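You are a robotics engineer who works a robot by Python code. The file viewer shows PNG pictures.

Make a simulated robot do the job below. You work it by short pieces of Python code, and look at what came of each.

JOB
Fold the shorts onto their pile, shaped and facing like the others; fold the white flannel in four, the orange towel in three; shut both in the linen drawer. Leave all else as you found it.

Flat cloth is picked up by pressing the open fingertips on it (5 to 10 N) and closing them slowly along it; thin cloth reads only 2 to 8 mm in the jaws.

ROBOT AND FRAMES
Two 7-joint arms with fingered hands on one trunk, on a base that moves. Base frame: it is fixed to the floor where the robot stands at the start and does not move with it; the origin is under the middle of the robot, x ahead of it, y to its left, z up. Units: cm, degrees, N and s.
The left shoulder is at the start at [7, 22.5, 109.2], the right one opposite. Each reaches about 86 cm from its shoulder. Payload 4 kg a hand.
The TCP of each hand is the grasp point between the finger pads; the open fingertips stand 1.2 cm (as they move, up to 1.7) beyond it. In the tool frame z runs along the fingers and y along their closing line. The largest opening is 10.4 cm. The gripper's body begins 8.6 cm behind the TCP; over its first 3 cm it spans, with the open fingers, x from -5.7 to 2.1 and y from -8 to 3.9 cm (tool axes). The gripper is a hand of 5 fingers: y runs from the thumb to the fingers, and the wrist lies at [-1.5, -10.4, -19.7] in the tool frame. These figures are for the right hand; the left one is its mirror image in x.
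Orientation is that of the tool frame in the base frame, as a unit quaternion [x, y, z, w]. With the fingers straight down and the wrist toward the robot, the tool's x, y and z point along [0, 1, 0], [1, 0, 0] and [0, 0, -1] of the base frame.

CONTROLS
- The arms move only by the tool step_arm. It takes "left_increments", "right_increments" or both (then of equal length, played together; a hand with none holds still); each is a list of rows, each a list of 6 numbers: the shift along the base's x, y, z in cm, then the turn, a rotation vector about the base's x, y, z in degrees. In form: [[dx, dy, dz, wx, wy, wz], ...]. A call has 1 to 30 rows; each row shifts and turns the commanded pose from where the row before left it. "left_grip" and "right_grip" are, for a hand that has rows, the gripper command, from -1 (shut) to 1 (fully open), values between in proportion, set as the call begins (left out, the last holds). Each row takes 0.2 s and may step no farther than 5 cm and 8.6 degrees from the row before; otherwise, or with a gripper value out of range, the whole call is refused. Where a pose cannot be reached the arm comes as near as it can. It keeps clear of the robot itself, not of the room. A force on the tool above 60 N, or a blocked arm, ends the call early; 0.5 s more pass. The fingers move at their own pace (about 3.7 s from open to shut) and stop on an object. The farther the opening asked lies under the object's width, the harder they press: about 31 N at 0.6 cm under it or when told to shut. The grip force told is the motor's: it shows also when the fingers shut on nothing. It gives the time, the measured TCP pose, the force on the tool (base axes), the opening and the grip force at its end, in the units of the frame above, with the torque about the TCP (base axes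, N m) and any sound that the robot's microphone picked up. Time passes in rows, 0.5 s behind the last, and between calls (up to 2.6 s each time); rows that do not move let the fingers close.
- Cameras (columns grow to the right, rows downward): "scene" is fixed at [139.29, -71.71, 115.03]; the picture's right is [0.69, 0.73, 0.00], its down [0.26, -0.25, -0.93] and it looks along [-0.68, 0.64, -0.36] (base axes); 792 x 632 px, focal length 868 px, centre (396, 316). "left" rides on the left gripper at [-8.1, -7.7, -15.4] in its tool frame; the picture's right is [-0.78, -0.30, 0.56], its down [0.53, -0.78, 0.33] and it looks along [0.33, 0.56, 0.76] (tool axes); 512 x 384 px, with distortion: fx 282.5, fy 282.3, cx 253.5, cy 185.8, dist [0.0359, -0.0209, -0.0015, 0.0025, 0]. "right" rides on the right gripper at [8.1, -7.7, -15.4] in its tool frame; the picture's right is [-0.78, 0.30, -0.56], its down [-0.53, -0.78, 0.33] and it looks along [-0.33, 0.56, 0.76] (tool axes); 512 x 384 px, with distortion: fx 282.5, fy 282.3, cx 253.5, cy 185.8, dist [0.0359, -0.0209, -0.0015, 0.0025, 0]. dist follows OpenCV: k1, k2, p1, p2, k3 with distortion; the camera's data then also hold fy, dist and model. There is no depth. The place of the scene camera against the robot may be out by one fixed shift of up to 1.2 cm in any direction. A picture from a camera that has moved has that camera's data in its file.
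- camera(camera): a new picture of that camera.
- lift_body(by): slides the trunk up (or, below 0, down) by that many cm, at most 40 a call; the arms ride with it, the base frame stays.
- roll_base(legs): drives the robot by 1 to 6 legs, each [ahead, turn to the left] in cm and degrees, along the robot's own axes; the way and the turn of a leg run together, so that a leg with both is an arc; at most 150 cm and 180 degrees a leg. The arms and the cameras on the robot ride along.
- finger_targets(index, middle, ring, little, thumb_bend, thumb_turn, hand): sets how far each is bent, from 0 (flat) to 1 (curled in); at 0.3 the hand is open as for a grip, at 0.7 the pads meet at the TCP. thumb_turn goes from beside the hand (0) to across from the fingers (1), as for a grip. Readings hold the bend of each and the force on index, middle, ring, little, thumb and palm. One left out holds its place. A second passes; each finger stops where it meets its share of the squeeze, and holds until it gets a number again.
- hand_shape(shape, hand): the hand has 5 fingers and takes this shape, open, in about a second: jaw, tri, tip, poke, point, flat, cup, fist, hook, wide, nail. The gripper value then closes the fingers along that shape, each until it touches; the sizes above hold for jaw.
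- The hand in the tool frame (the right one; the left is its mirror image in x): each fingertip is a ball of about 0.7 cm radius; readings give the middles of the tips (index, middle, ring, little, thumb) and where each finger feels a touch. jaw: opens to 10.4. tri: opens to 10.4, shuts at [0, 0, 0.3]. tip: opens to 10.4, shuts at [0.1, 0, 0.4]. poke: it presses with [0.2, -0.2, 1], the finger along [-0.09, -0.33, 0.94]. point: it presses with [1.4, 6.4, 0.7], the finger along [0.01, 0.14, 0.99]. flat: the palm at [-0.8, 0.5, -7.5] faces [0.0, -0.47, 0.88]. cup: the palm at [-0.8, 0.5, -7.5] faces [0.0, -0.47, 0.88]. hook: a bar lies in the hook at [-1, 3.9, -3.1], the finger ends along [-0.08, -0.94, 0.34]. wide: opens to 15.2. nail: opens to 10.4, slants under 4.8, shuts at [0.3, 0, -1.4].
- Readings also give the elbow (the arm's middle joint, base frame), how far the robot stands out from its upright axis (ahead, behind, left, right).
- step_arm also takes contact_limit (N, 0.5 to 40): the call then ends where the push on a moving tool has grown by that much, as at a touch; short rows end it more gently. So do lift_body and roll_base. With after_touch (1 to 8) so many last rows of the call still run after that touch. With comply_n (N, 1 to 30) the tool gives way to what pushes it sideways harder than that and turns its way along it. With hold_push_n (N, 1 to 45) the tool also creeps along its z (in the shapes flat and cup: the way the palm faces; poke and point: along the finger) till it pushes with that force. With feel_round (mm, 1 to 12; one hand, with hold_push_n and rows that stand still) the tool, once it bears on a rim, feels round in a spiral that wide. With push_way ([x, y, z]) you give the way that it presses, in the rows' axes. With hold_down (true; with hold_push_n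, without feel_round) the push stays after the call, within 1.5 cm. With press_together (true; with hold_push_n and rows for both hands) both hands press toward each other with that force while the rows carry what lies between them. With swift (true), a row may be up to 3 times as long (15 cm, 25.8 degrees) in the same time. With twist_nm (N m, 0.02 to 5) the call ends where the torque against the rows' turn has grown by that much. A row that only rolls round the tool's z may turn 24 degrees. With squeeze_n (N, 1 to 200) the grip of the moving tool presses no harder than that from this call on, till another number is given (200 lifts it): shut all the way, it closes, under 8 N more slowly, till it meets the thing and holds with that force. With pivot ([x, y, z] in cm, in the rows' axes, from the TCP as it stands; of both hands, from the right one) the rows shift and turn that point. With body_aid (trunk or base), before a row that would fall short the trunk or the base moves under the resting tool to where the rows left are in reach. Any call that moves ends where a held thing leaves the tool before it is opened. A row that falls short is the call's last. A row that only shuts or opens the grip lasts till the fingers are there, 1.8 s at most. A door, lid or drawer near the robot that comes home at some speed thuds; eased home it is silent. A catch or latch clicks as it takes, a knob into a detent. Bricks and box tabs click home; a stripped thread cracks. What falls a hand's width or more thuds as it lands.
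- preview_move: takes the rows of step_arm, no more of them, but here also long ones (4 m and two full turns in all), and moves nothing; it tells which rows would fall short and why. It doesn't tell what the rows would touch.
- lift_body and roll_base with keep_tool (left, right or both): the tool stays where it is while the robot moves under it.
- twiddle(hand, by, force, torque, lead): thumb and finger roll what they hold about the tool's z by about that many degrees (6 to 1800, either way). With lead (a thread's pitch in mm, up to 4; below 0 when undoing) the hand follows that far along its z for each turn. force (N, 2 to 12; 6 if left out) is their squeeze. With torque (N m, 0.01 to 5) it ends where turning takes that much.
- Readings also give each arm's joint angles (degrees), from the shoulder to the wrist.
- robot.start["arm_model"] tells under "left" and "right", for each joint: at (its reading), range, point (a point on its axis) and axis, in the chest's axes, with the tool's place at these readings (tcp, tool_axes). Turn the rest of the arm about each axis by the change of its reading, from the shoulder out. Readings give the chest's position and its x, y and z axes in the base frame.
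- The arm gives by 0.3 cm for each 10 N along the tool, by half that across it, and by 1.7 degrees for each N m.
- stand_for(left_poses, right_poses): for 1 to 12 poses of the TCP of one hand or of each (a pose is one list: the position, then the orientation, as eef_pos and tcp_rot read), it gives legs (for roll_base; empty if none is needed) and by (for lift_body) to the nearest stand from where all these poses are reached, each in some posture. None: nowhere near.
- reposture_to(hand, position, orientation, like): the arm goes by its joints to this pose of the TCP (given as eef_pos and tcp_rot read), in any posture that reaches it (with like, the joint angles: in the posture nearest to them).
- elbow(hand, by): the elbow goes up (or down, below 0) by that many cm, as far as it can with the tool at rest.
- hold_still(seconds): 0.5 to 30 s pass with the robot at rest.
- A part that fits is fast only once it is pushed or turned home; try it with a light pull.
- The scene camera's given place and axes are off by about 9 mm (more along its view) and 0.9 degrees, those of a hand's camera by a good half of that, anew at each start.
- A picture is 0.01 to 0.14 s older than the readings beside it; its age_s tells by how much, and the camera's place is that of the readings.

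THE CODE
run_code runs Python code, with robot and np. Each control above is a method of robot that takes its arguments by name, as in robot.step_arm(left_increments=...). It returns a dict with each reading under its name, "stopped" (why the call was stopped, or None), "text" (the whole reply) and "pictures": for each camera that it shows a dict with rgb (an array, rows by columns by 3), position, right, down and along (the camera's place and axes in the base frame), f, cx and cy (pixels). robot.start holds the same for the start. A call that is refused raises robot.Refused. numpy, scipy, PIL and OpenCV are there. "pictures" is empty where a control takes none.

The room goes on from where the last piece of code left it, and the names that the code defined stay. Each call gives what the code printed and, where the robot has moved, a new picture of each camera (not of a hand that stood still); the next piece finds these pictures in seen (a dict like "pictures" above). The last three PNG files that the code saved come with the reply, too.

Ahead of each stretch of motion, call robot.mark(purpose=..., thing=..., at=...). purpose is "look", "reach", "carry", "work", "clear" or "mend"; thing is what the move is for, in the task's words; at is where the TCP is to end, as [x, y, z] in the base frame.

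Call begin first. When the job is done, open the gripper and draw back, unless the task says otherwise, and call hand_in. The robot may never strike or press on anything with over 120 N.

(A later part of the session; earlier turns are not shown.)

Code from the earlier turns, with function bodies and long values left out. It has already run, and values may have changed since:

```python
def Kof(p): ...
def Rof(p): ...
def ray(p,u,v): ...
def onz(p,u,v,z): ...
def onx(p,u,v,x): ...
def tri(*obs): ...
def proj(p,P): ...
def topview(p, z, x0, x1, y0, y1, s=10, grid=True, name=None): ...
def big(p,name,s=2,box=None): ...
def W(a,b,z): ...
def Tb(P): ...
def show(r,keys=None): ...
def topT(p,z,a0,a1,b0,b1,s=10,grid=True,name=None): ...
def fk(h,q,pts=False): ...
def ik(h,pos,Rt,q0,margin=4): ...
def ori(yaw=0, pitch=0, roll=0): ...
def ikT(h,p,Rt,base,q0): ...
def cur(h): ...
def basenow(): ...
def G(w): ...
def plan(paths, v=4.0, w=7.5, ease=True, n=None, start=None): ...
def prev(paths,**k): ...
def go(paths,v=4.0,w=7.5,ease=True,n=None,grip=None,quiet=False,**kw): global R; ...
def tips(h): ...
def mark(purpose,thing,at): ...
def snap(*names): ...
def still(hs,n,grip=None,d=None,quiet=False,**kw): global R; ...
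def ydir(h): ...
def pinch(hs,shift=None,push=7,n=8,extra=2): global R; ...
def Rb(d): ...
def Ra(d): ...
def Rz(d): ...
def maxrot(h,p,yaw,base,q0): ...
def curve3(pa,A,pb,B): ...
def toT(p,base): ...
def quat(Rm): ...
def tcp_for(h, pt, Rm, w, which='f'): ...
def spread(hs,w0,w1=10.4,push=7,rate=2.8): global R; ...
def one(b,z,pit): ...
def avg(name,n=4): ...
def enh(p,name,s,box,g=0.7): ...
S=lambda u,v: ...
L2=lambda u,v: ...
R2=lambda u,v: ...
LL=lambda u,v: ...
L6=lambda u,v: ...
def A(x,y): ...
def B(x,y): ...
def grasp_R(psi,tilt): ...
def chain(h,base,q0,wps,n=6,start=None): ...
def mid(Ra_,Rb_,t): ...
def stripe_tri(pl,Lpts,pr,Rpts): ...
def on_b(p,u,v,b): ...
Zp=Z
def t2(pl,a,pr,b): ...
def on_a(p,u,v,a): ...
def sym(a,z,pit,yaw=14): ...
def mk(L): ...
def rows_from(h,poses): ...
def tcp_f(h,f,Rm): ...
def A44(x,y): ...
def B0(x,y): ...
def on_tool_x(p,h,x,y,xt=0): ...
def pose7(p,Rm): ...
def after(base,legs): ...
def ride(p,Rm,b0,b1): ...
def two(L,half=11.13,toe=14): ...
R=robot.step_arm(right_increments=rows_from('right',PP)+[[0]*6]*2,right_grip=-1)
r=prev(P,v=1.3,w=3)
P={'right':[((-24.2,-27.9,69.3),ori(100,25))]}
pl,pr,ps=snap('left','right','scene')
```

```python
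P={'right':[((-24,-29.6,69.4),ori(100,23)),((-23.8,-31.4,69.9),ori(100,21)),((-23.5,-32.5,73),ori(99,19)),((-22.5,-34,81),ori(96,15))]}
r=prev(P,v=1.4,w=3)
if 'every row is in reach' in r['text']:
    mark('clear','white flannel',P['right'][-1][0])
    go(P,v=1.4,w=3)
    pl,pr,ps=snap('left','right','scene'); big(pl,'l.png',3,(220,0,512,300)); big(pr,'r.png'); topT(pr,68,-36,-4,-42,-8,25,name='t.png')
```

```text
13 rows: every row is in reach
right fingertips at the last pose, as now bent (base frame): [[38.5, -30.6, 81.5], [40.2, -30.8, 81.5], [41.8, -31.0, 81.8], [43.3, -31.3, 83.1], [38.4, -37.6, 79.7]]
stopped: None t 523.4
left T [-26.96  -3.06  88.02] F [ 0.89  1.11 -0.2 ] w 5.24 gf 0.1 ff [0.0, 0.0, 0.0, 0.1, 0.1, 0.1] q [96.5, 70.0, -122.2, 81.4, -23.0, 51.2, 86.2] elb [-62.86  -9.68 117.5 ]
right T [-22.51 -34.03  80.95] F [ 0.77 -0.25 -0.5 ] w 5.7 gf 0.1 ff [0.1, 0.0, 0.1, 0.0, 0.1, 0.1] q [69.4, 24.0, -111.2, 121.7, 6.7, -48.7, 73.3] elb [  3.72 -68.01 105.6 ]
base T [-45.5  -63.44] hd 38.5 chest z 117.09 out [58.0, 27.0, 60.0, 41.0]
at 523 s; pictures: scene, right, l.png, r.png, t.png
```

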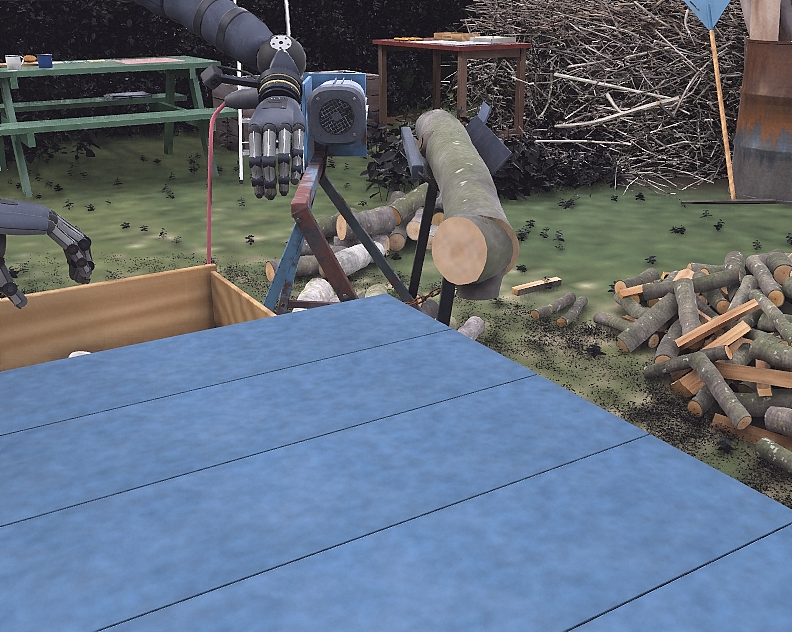

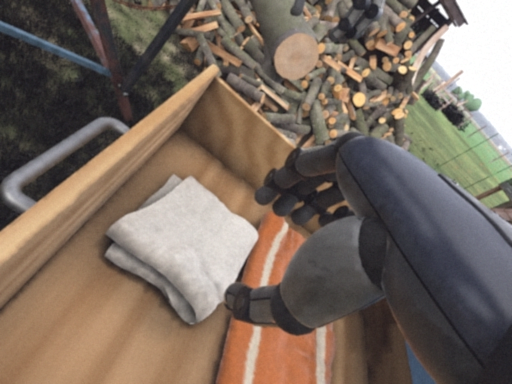

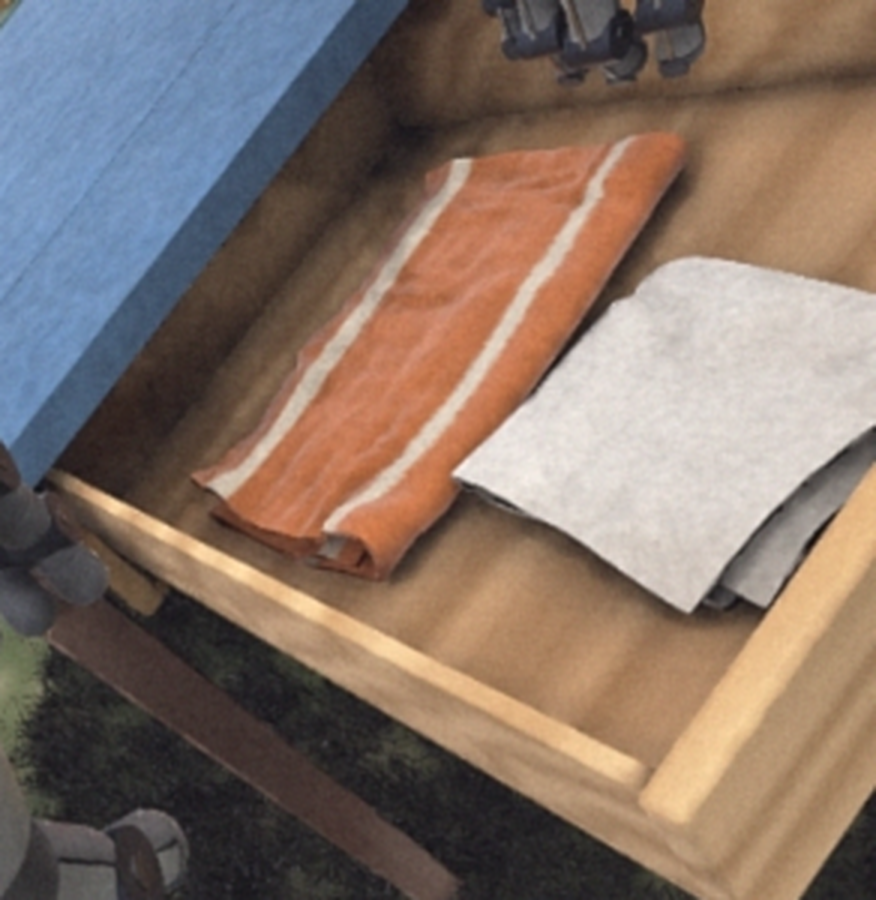

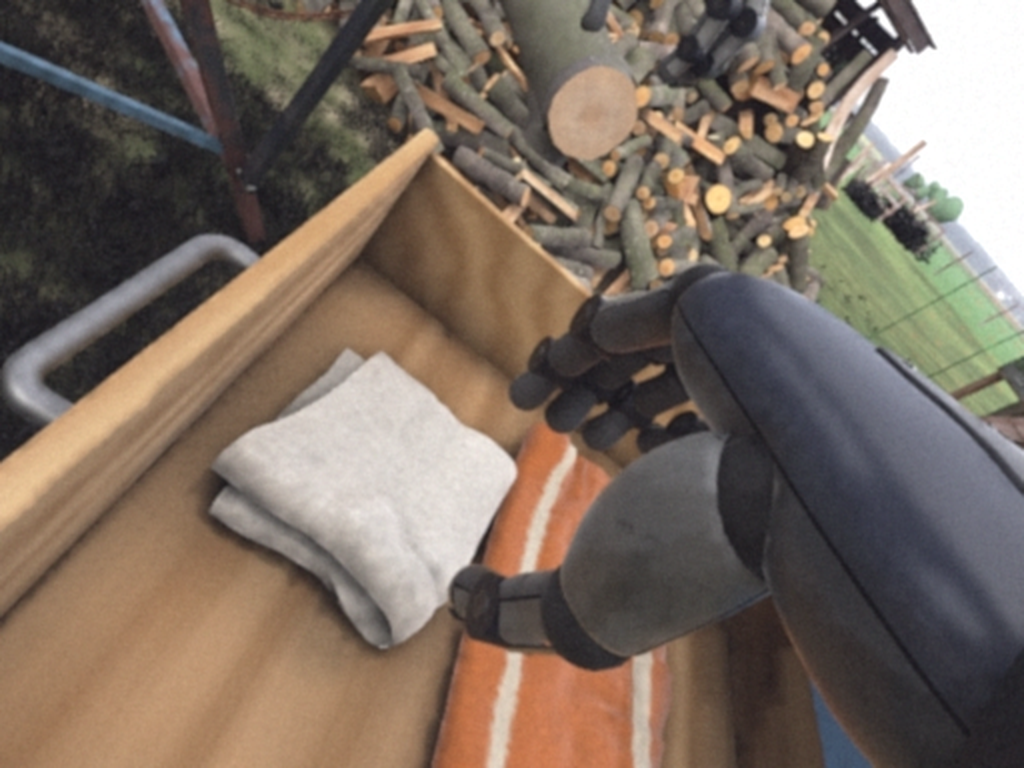

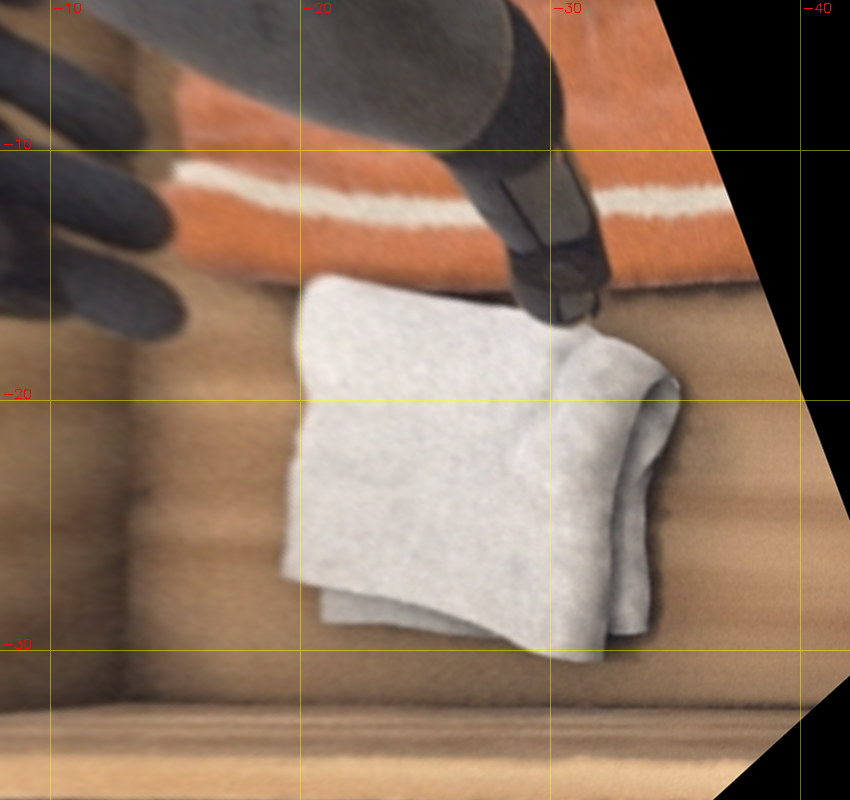

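```python
print('bar',Zp(pr,28,368,71),Zp(pr,120,305,71),Zp(pr,208,248,71))
print('flannel top corner',t2(pl,(2*(220+690/3),2*256/3),pr,(405,600)))
b0=basenow()
for yw,pit in [(0,36),(-10,30),(-15,25)]:
    print('---',yw,pit)
    wl=[((-35,-12,86),ori(-22,20)),((-42,-24,80),ori(yw-4,pit-4)),((-40,-29,74.5),ori(yw,pit)),((-37.2,-29.3,70.5),ori(yw,pit)),((-20,-29.3,70.5),ori(yw,pit)),((-3.2,-29.3,70.5),ori(yw,pit))]
    chain('left',b0,R['left_joint angles'],wl)
    wr=[((-19,-37,86),ori(85,15)),((-13,-44,90),ori(70,18)),((-9,-50,91),ori(58,22)),((-6,-54,91),ori(50,25)),(None,None),(None,None)]
    r=prev({'left':wl,'right':wr},v=4,w=7)
```

```text
bar [-37.3 -34.2  71. ] [-37.3 -29.7  71. ] [-37.2 -24.   71. ]
flannel top corner (array([-19.62, -33.34,  69.48]), 0.13)
--- 0 36
left [-35. -12.  86.] [  96.   93. -126.  108.  -29.   36.   86.] err 0.0 jump 5 elb [-75. -16. 116.]
left [-42. -24.  80.] [  74.  101. -143.  124.   49.   32.   -7.] err 0.0 jump 29 elb [-78. -19. 117.]
left [-40.  -29.   74.5] [  53.   76. -142.  119.   80.   59.  -38.] err 0.0 jump 9 elb [-69. -13. 110.]
left [-37.2 -29.3  70.5] [  49.   65. -139.  111.   86.   62.  -39.] err 0.0 jump 2 elb [-64. -12. 106.]
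left [-20.  -29.3  70.5] [  56.   48. -127.  106.  110.   52.  -47.] err 0.0 jump 4 elb [-54. -12. 103.]
left [ -3.2 -29.3  70.5] [  60.   27. -119.   85.  125.   41.  -46.] err 0.0 jump 5 elb [-42. -15. 101.]
21 rows: right hand would fall short: row 8, 9, 10, 11, 12 (row 8: joint 4 at its end (1 is at the shoulder); short by 2.0 cm and 3.0 degrees; the last pose is in reach with the trunk moved by 10.0 cm; with body_aid the robot looks for a place from which the rows are in reach)
left fingertips at the last pose, as now bent (base frame): [[61.3, -34.8, 72.1], [61.7, -33.2, 72.1], [61.8, -31.5, 72.3], [61.6, -29.9, 73.6], [56.0, -33.1, 68.3]]
right fingertips at the last pose, as now bent (base frame): [[53.0, -54.6, 92.1], [54.0, -55.9, 92.1], [55.0, -57.2, 92.5], [55.6, -58.6, 93.7], [48.3, -59.1, 89.2]]
--- -10 30
left [-35. -12.  86.] [  96.   93. -126.  108.  -29.   36.   86.] err 0.0 jump 5 elb [-75. -16. 116.]
left [-42. -24.  80.] [  86.  105. -143.  124.    7.   23.   33.] err 0.0 jump 21 elb [-80. -21. 116.]
left [-40.  -29.   74.5] [  62.   81. -143.  120.   70.   41.  -30.] err 0.0 jump 18 elb [-70. -13. 113.]
left [-37.2 -29.3  70.5] [  56.   70. -139.  113.   79.   46.  -34.] err 0.0 jump 2 elb [-65. -12. 109.]
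left [-20.  -29.3  70.5] [  62.   50. -128.  106.  107.   36.  -44.] err 0.0 jump 5 elb [-54. -11. 105.]
left [ -3.2 -29.3  70.5] [  65.   28. -120.   83.  118.   26.  -40.] err 0.0 jump 5 elb [-42. -14. 103.]
21 rows: right hand would fall short: row 8, 9, 10, 11, 12 (row 8: joint 4 at its end (1 is at the shoulder); short by 2.0 cm and 3.0 degrees; the last pose is in reach with the trunk moved by 10.0 cm; with body_aid the robot looks for a place from which the rows are in reach)
left fingertips at the last pose, as now bent (base frame): [[61.2, -35.3, 71.8], [61.9, -33.8, 71.8], [62.3, -32.2, 72.0], [62.5, -30.6, 73.3], [55.9, -32.5, 68.6]]
right fingertips at the last pose, as now bent (base frame): [[53.0, -54.6, 92.1], [54.0, -55.9, 92.1], [55.0, -57.2, 92.5], [55.6, -58.6, 93.7], [48.3, -59.1, 89.2]]
--- -15 25
left [-35. -12.  86.] [  96.   93. -126.  108.  -29.   36.   86.] err 0.0 jump 5 elb [-75. -16. 116.]
left [-42. -24.  80.] [  92.  106. -143.  125.  -24.   22.   64.] err 0.0 jump 7 elb [-80. -21. 115.]
left [-40.  -29.   74.5] [  67.   84. -142.  122.   66.   29.  -26.] err 0.0 jump 20 elb [-71. -13. 114.]
left [-37.2 -29.3  70.5] [  61.   72. -139.  115.   78.   35.  -33.] err 0.0 jump 3 elb [-66. -11. 110.]
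left [-20.  -29.3  70.5] [  65.   50. -127.  106.  109.   27.  -46.] err 0.0 jump 6 elb [-54. -10. 107.]
left [ -3.2 -29.3  70.5] [  67.   28. -119.   82.  117.   17.  -39.] err 0.0 jump 5 elb [-41. -14. 105.]
21 rows: right hand would fall short: row 8, 9, 10, 11, 12 (row 8: joint 4 at its end (1 is at the shoulder); short by 2.0 cm and 3.0 degrees; the last pose is in reach with the trunk moved by 10.0 cm; with body_aid the robot looks for a place from which the rows are in reach)
left fingertips at the last pose, as now bent (base frame): [[61.1, -35.6, 71.5], [61.9, -34.1, 71.5], [62.5, -32.6, 71.8], [63.0, -31.0, 73.1], [55.9, -32.2, 68.9]]
right fingertips at the last pose, as now bent (base frame): [[53.0, -54.6, 92.1], [54.0, -55.9, 92.1], [55.0, -57.2, 92.5], [55.6, -58.6, 93.7], [48.3, -59.1, 89.2]]
at 523 s; pictures: scene
```

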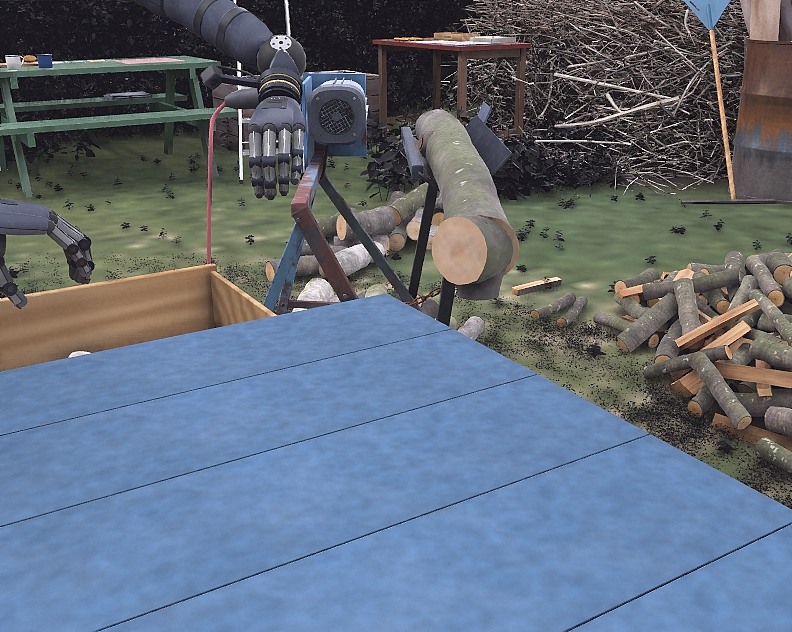

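```python
wl=[((-35,-10,85),ori(-20,22)),((-42,-20,79.5),ori(-6,32)),((-41.5,-27.5,76),ori(0,36)),((-39.5,-29.0,73.8),ori(0,36))]
wr=[((-18,-35.5,85),ori(88,17)),((-11,-38,88),ori(78,21)),((-6,-40,88.5),ori(71,24)),((-5,-40.3,88.5),ori(70,25))]
P={'left':wl,'right':wr}
chain('left',basenow(),R['left_joint angles'],wl)
r=prev(P,v=3,w=5)
if 'every row is in reach' in r['text']:
    mark('reach','linen drawer',(-37.05,-29.0,70.5))
    go(P,v=3,w=5,grip={'left':3.0})
    print(tips('left').round(1))
    pl,pr,ps=snap('left','right','scene'); big(pl,'l.png'); big(pr,'r.png')
```

```text
left [-35. -10.  85.] [  92.   91. -125.  104.  -19.   37.   77.] err 0.0 jump 4 elb [-74. -15. 116.]
left [-42.  -20.   79.5] [  81.  101. -143.  117.   35.   33.   10.] err 0.0 jump 17 elb [-78. -19. 116.]
left [-41.5 -27.5  76. ] [  56.   82. -143.  120.   74.   55.  -33.] err 0.0 jump 10 elb [-71. -14. 113.]
left [-39.5 -29.   73.8] [  52.   74. -141.  117.   81.   59.  -38.] err 0.0 jump 1 elb [-68. -12. 109.]
14 rows: every row is in reach
left fingertips at the last pose, as now bent (base frame): [[25.8, -27.0, 75.3], [26.3, -25.3, 75.4], [26.4, -23.7, 75.6], [26.2, -22.0, 76.8], [20.5, -25.2, 71.6]]
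right fingertips at the last pose, as now bent (base frame): [[55.8, -40.8, 89.6], [57.3, -41.7, 89.6], [58.6, -42.6, 89.9], [59.7, -43.7, 91.2], [52.9, -46.6, 86.7]]
stopped: None t 526.7
left T [-39.48 -29.02  73.74] F [-0.63  2.01  0.6 ] w 2.93 gf 0.1 ff [0.0, 0.0, 0.1, 0.0, 0.0, 0.0] q [46.9, 75.4, -134.6, 117.4, 79.3, 57.0, -37.8] elb [-68.9  -13.01 109.4 ]
right T [ -4.94 -40.23  88.56] F [ 0.4  -0.94 -0.5 ] w 5.7 gf 0.1 ff [0.0, 0.0, 0.0, 0.0, 0.1, 0.1] q [70.5, 52.3, -103.2, 132.8, -2.8, -52.5, 83.3] elb [  5.4 -83.6 109.4]
base T [-45.5  -63.44] hd 38.5 chest z 117.07 out [52.0, 27.0, 62.0, 54.0]
[[-37.4 -29.5  74.7]
 [-37.4 -28.   74.7]
 [-37.6 -26.4  75.1]
 [-38.2 -24.7  76.2]
 [-41.2 -29.   72.2]]
at 527 s; pictures: scene, right, left, l.png, r.png
```

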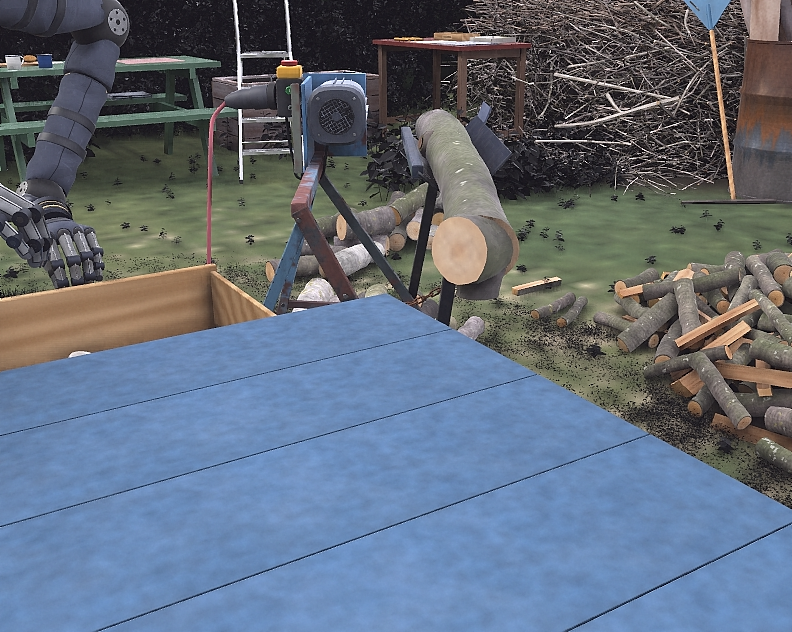

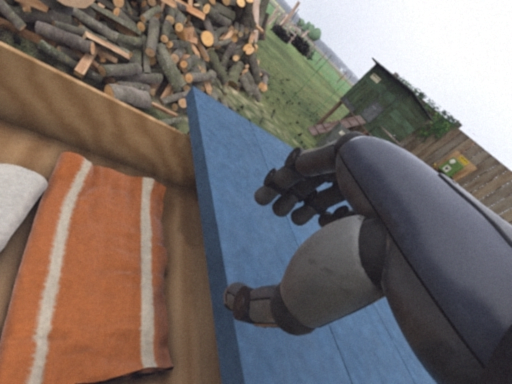

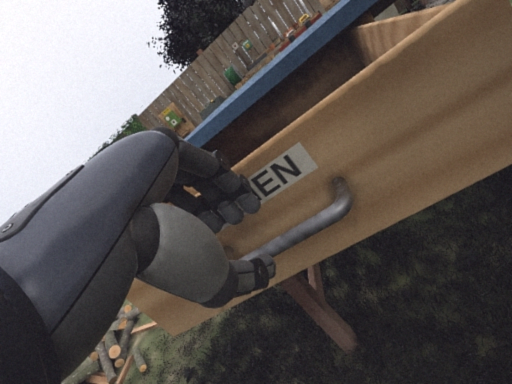

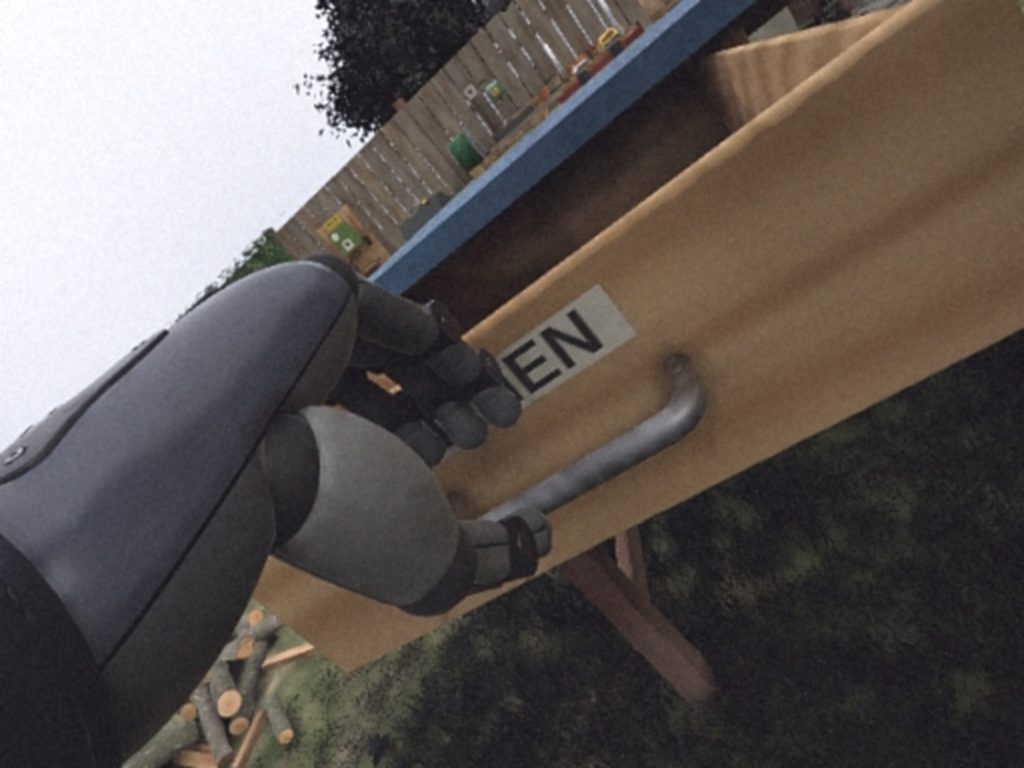

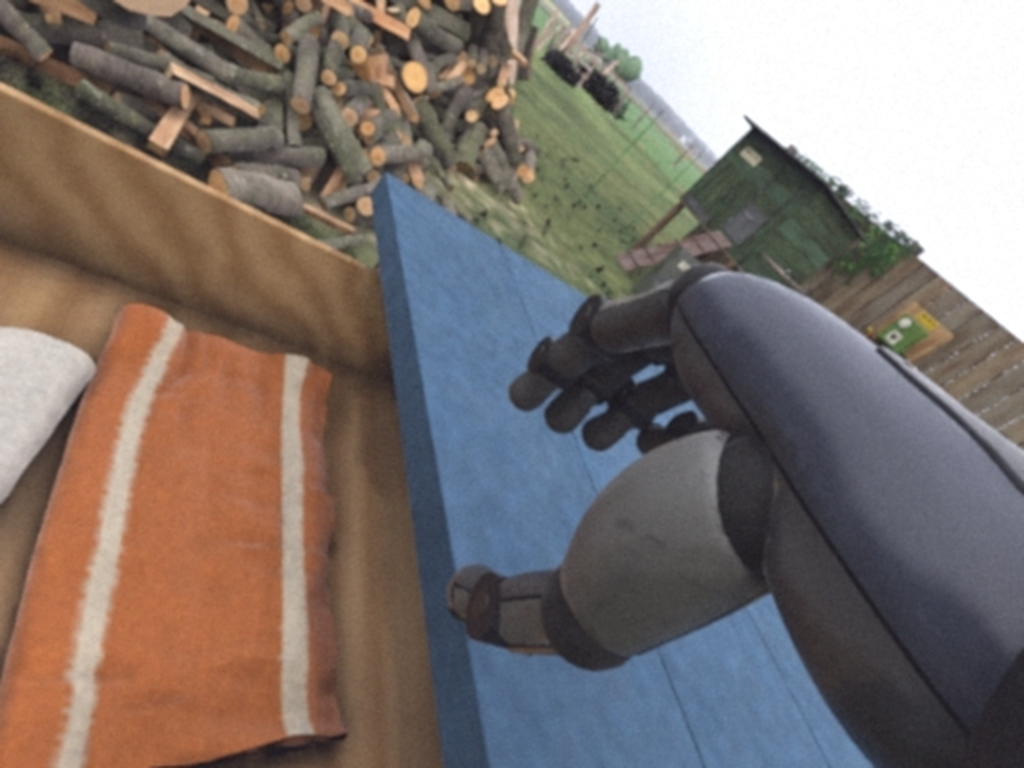

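```python
print('bar',on_a(pl,300,231,-37.3),on_a(pl,340,206,-37.3),'root',on_a(pl,339,182,-33.6))
P={'left':[((-37.1,-29.8,70.55),ori(0,36))]}
r=prev(P,v=1.0,w=3)
if 'every row is in reach' in r['text']:
    go(P,v=1.0,w=3,contact_limit=10,quiet=True)
    print(R['stopped'],cur('left')[0])
    if not R['stopped']:
        still(['left'],6,grip={'left':0})
    print(tips('left').round(1))
    pl,pr=snap('left','right'); big(pl,'l.png')
```

```text
bar [-37.3  -31.03  71.26] [-37.3  -34.41  71.39] root [-33.6  -34.95  71.12]
6 rows: every row is in reach
left fingertips at the last pose, as now bent (base frame): [[27.1, -28.0, 71.5], [27.6, -26.4, 71.6], [27.7, -24.8, 71.9], [27.5, -23.1, 73.0], [23.6, -26.7, 68.9]]
None [-37.27 -29.78  70.58]
stopped: None t 531.7
left T [-36.98 -29.76  70.37] F [4.19 0.99 0.7 ] w 0.0 gf 31.4 ff [13.3, 6.3, 5.0, 10.7, 28.4, 0.0] q [37.5, 68.6, -124.3, 111.8, 82.6, 56.3, -40.2] elb [-66.99 -13.32 105.6 ]
right T [ -4.92 -40.22  88.52] F [ 0.42 -1.03 -0.5 ] w 5.7 gf 0.0 ff [0.0, 0.0, 0.0, 0.0, 0.0, 0.1] q [70.5, 52.3, -103.3, 132.8, -2.8, -52.5, 83.3] elb [  5.4 -83.6 109.4]
base T [-45.49 -63.43] hd 38.5 chest z 117.05 out [52.0, 27.0, 60.0, 54.0]
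[[-36.5 -30.4  70.3]
 [-36.5 -28.6  70.3]
 [-36.5 -27.   70.7]
 [-37.2 -25.6  71.7]
 [-37.7 -29.7  69.6]]
at 532 s; pictures: scene, left, l.png
```

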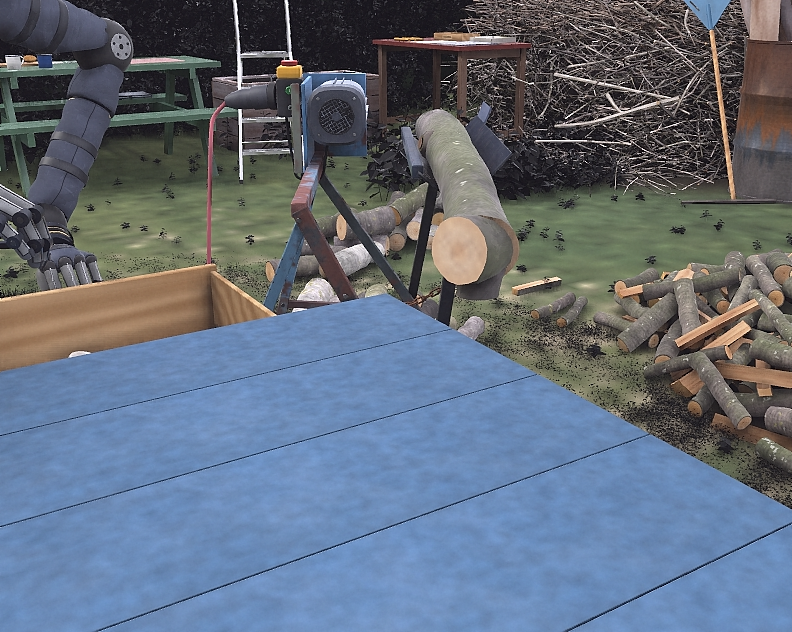

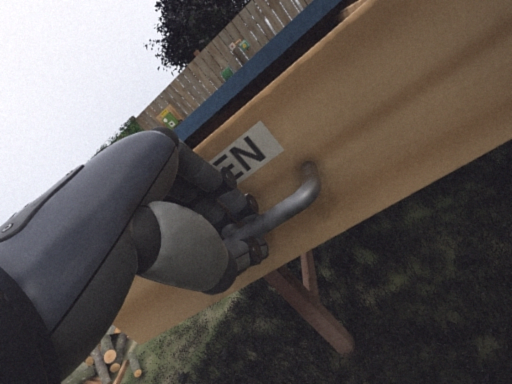

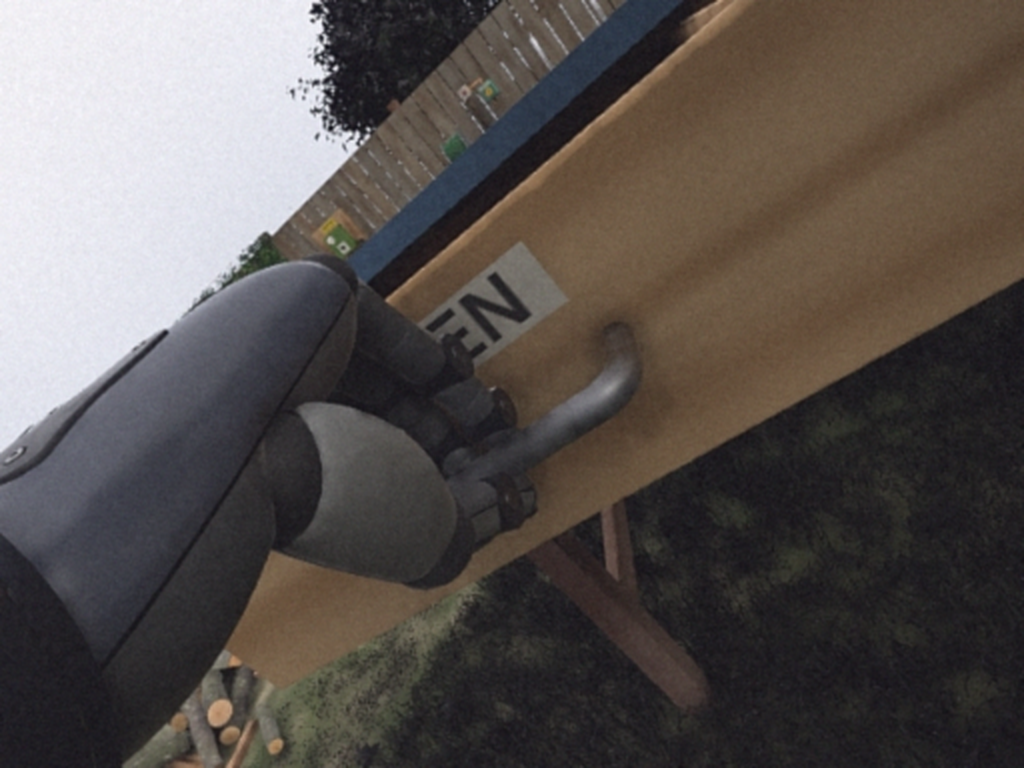

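```python
p0,Rm0=cur('left')
P={'left':[((-6.0,p0[1],p0[2]),None)]}
r=prev(P,v=1.8)
if 'every row is in reach' in r['text']:
    mark('work','linen drawer',(-3.1,p0[1],p0[2]))
    go(P,v=1.8,comply_n=8)
    pl,pr=snap('left','right'); big(pl,'l.png'); big(pr,'r.png')
```

```text
19 rows: every row is in reach
left fingertips at the last pose, as now bent (base frame): [[55.9, -34.2, 70.5], [56.2, -32.4, 70.5], [56.7, -30.9, 70.8], [56.2, -29.2, 71.8], [54.9, -33.3, 69.8]]
stopped: None t 535.9
left T [ -6.61 -29.91  70.01] F [-8.98 -0.07 -2.9 ] w 0.04 gf 31.4 ff [11.0, 0.0, 1.4, 6.2, 31.5, 0.0] q [49.0, 34.3, -104.9, 90.4, 121.0, 34.8, -56.7] elb [-48.11 -15.13  98.1 ]
right T [ -4.96 -40.21  88.53] F [ 0.59 -0.39 -1.1 ] w 5.7 gf 0.1 ff [0.0, 0.0, 0.0, 0.0, 0.1, 0.0] q [70.5, 52.3, -103.3, 132.8, -2.8, -52.5, 83.3] elb [  5.4 -83.6 109.4]
base T [-45.5  -63.44] hd 38.5 chest z 117.05 out [55.0, 27.0, 47.0, 54.0]
at 536 s; pictures: scene, left, l.png, r.png
```

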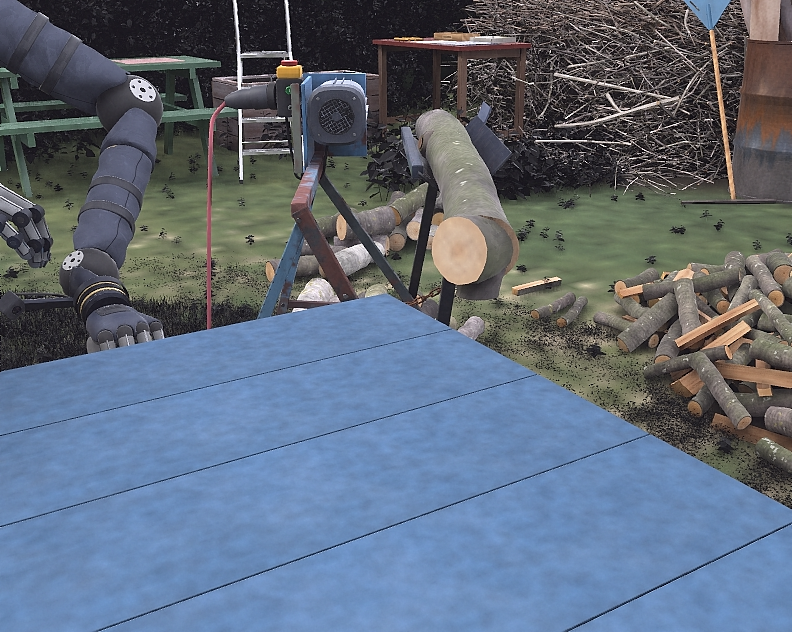

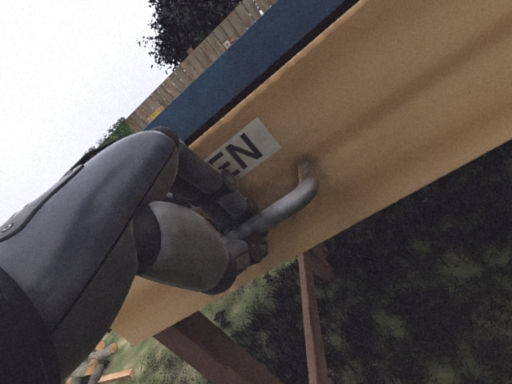

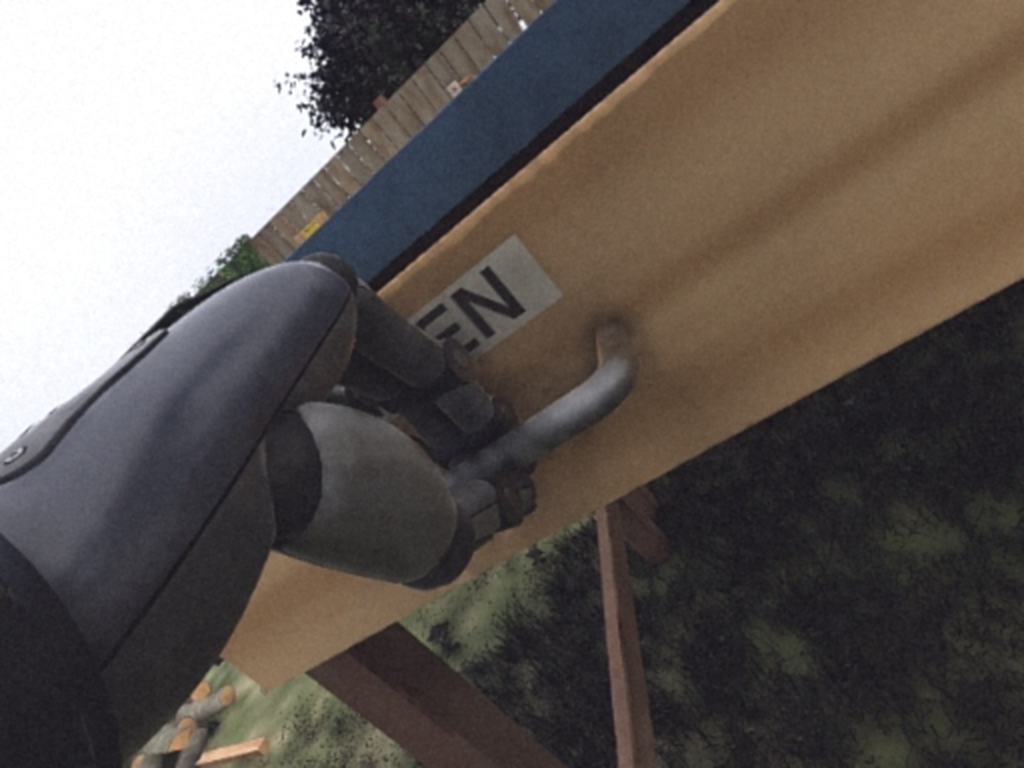

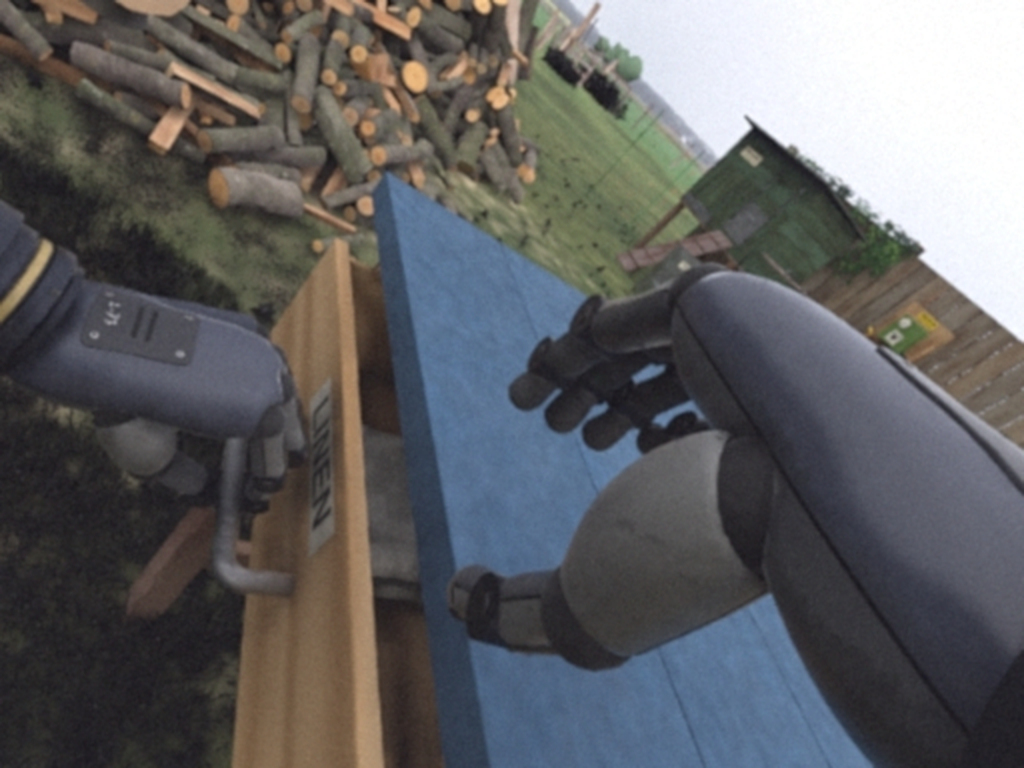

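```python
still(['left'],12,d={'left':(4.5,0,0)},contact_limit=12)
pl,pr=snap('left','right'); big(pl,'l.png'); big(pr,'r.png')
print('bar',Zp(pr,0,0,71) if False else '')
```

```text
stopped: None t 538.6
left T [ -2.53 -29.94  69.81] F [-16.21   0.75  -4.4 ] w 0.04 gf 31.1 ff [0.0, 0.0, 0.0, 3.0, 33.9, 0.1] q [50.1, 28.4, -103.2, 83.0, 122.9, 31.7, -56.1] elb [-44.97 -16.41  97.5 ]
right T [ -5.07 -40.17  88.56] F [ 0.63 -0.07 -1.2 ] w 5.7 gf 0.0 ff [0.1, 0.0, 0.0, 0.1, 0.1, 0.0] q [70.5, 52.3, -103.3, 132.8, -2.8, -52.5, 83.3] elb [  5.38 -83.51 109.4 ]
base T [-45.51 -63.44] hd 38.6 chest z 117.05 out [58.0, 27.0, 44.0, 54.0]
  >> heard: thud
bar
at 539 s; pictures: scene, left, l.png, r.png
```

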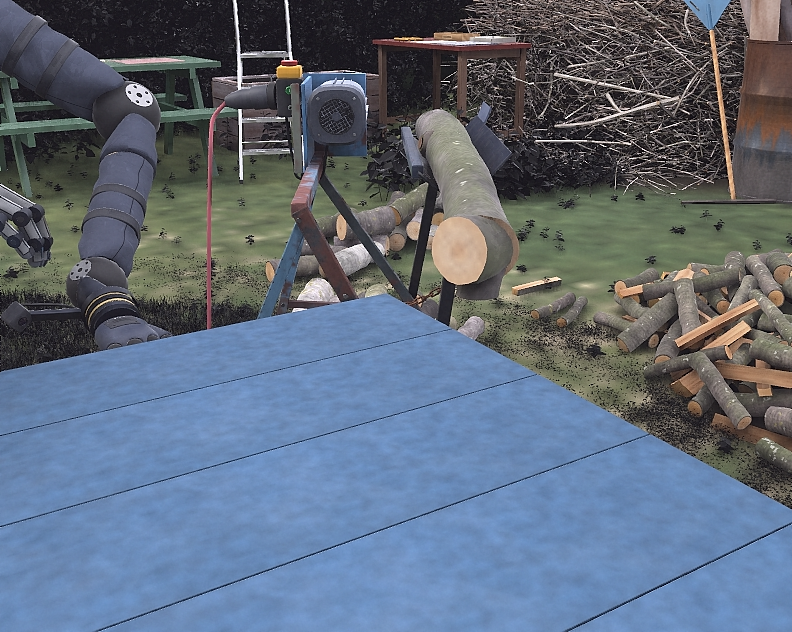

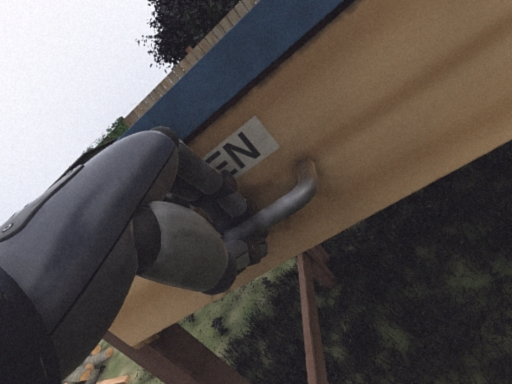

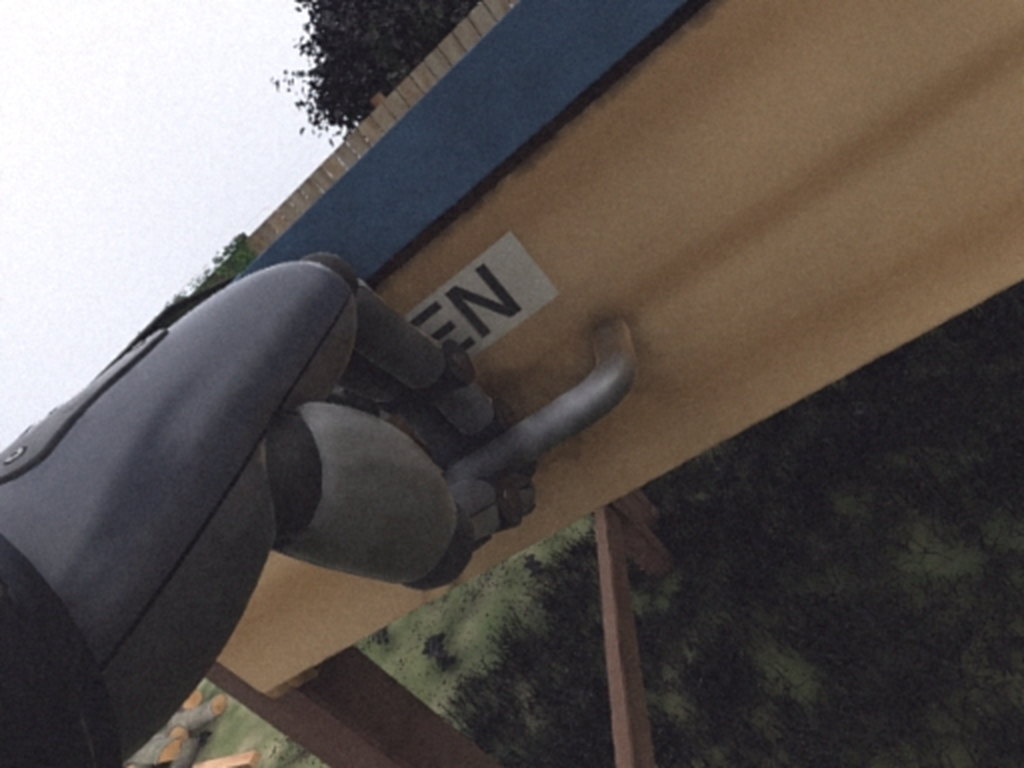

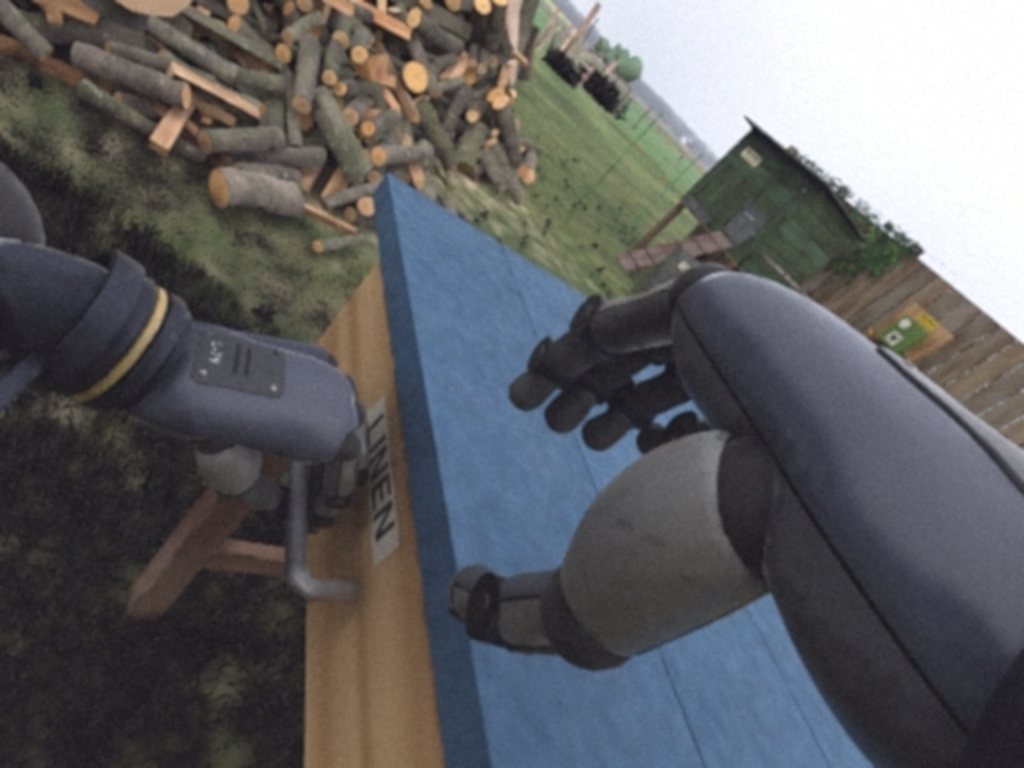

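```python
print('bar',Zp(pr,298,560,71),Zp(pr,298,480,71))
mark('clear','linen drawer',(-16,-27,82))
still(['left'],6,grip={'left':3.0},d={'left':(-0.45,0,0.2)},quiet=True)
print(cur('left')[0].round(2),R['left_gripper_width'],R['left_finger forces'])
p0,Rm0=cur('left')
go({'left':[(p0-4.5*Rm0[:,2],None)]},v=1.2,quiet=True)
print(cur('left')[0].round(2),R['left_finger forces'],R['stopped'])
P={'left':[((-11,-28.5,77.5),ori(0,34)),((-18,-25,83),ori(0,30))],'right':[((-6.5,-40.3,89.7),ori(70,25)),((-8,-40.3,91),ori(70,25))]}
r=prev({'left':P['left']},v=2.5,w=4)
if 'every row is in reach' in r['text']:
    go({'left':P['left']},v=2.5,w=4,grip={'left':7})
pl,pr,ps=snap('left','right','scene'); big(pl,'l.png'); big(pr,'r.png')
```

```text
bar [ -3.6 -33.9  71. ] [ -3.7 -28.7  71. ]
[ -3.26 -29.73  70.04] 3.06 [0.0, 21.6, 4.5, 0.1, 0.0, 0.0]
[ -4.75 -29.79  74.4 ] [0.0, 0.0, 0.0, 0.1, 0.0, 0.0] None
9 rows: every row is in reach
left fingertips at the last pose, as now bent (base frame): [[47.0, -27.4, 83.7], [47.4, -25.7, 83.8], [47.5, -24.1, 84.1], [47.5, -22.5, 85.3], [43.3, -26.0, 81.6]]
stopped: None t 547.3
left T [-17.9  -25.    82.94] F [-0.64  1.09  1.3 ] w 7.28 gf 0.0 ff [0.1, 0.0, 0.0, 0.0, 0.0, 0.1] q [65.5, 63.6, -110.5, 124.5, 144.3, 30.5, -76.2] elb [-60.54 -10.01 109.6 ]
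right T [ -4.96 -40.26  88.49] F [ 0.05  0.73 -0.3 ] w 5.7 gf 0.0 ff [0.1, 0.1, 0.0, 0.0, 0.0, 0.0] q [70.4, 52.4, -103.2, 132.8, -2.9, -52.4, 83.3] elb [  5.4 -83.6 109.3]
base T [-45.5  -63.44] hd 38.5 chest z 117.05 out [52.0, 27.0, 58.0, 54.0]
at 547 s; pictures: scene, left, l.png, r.png
```

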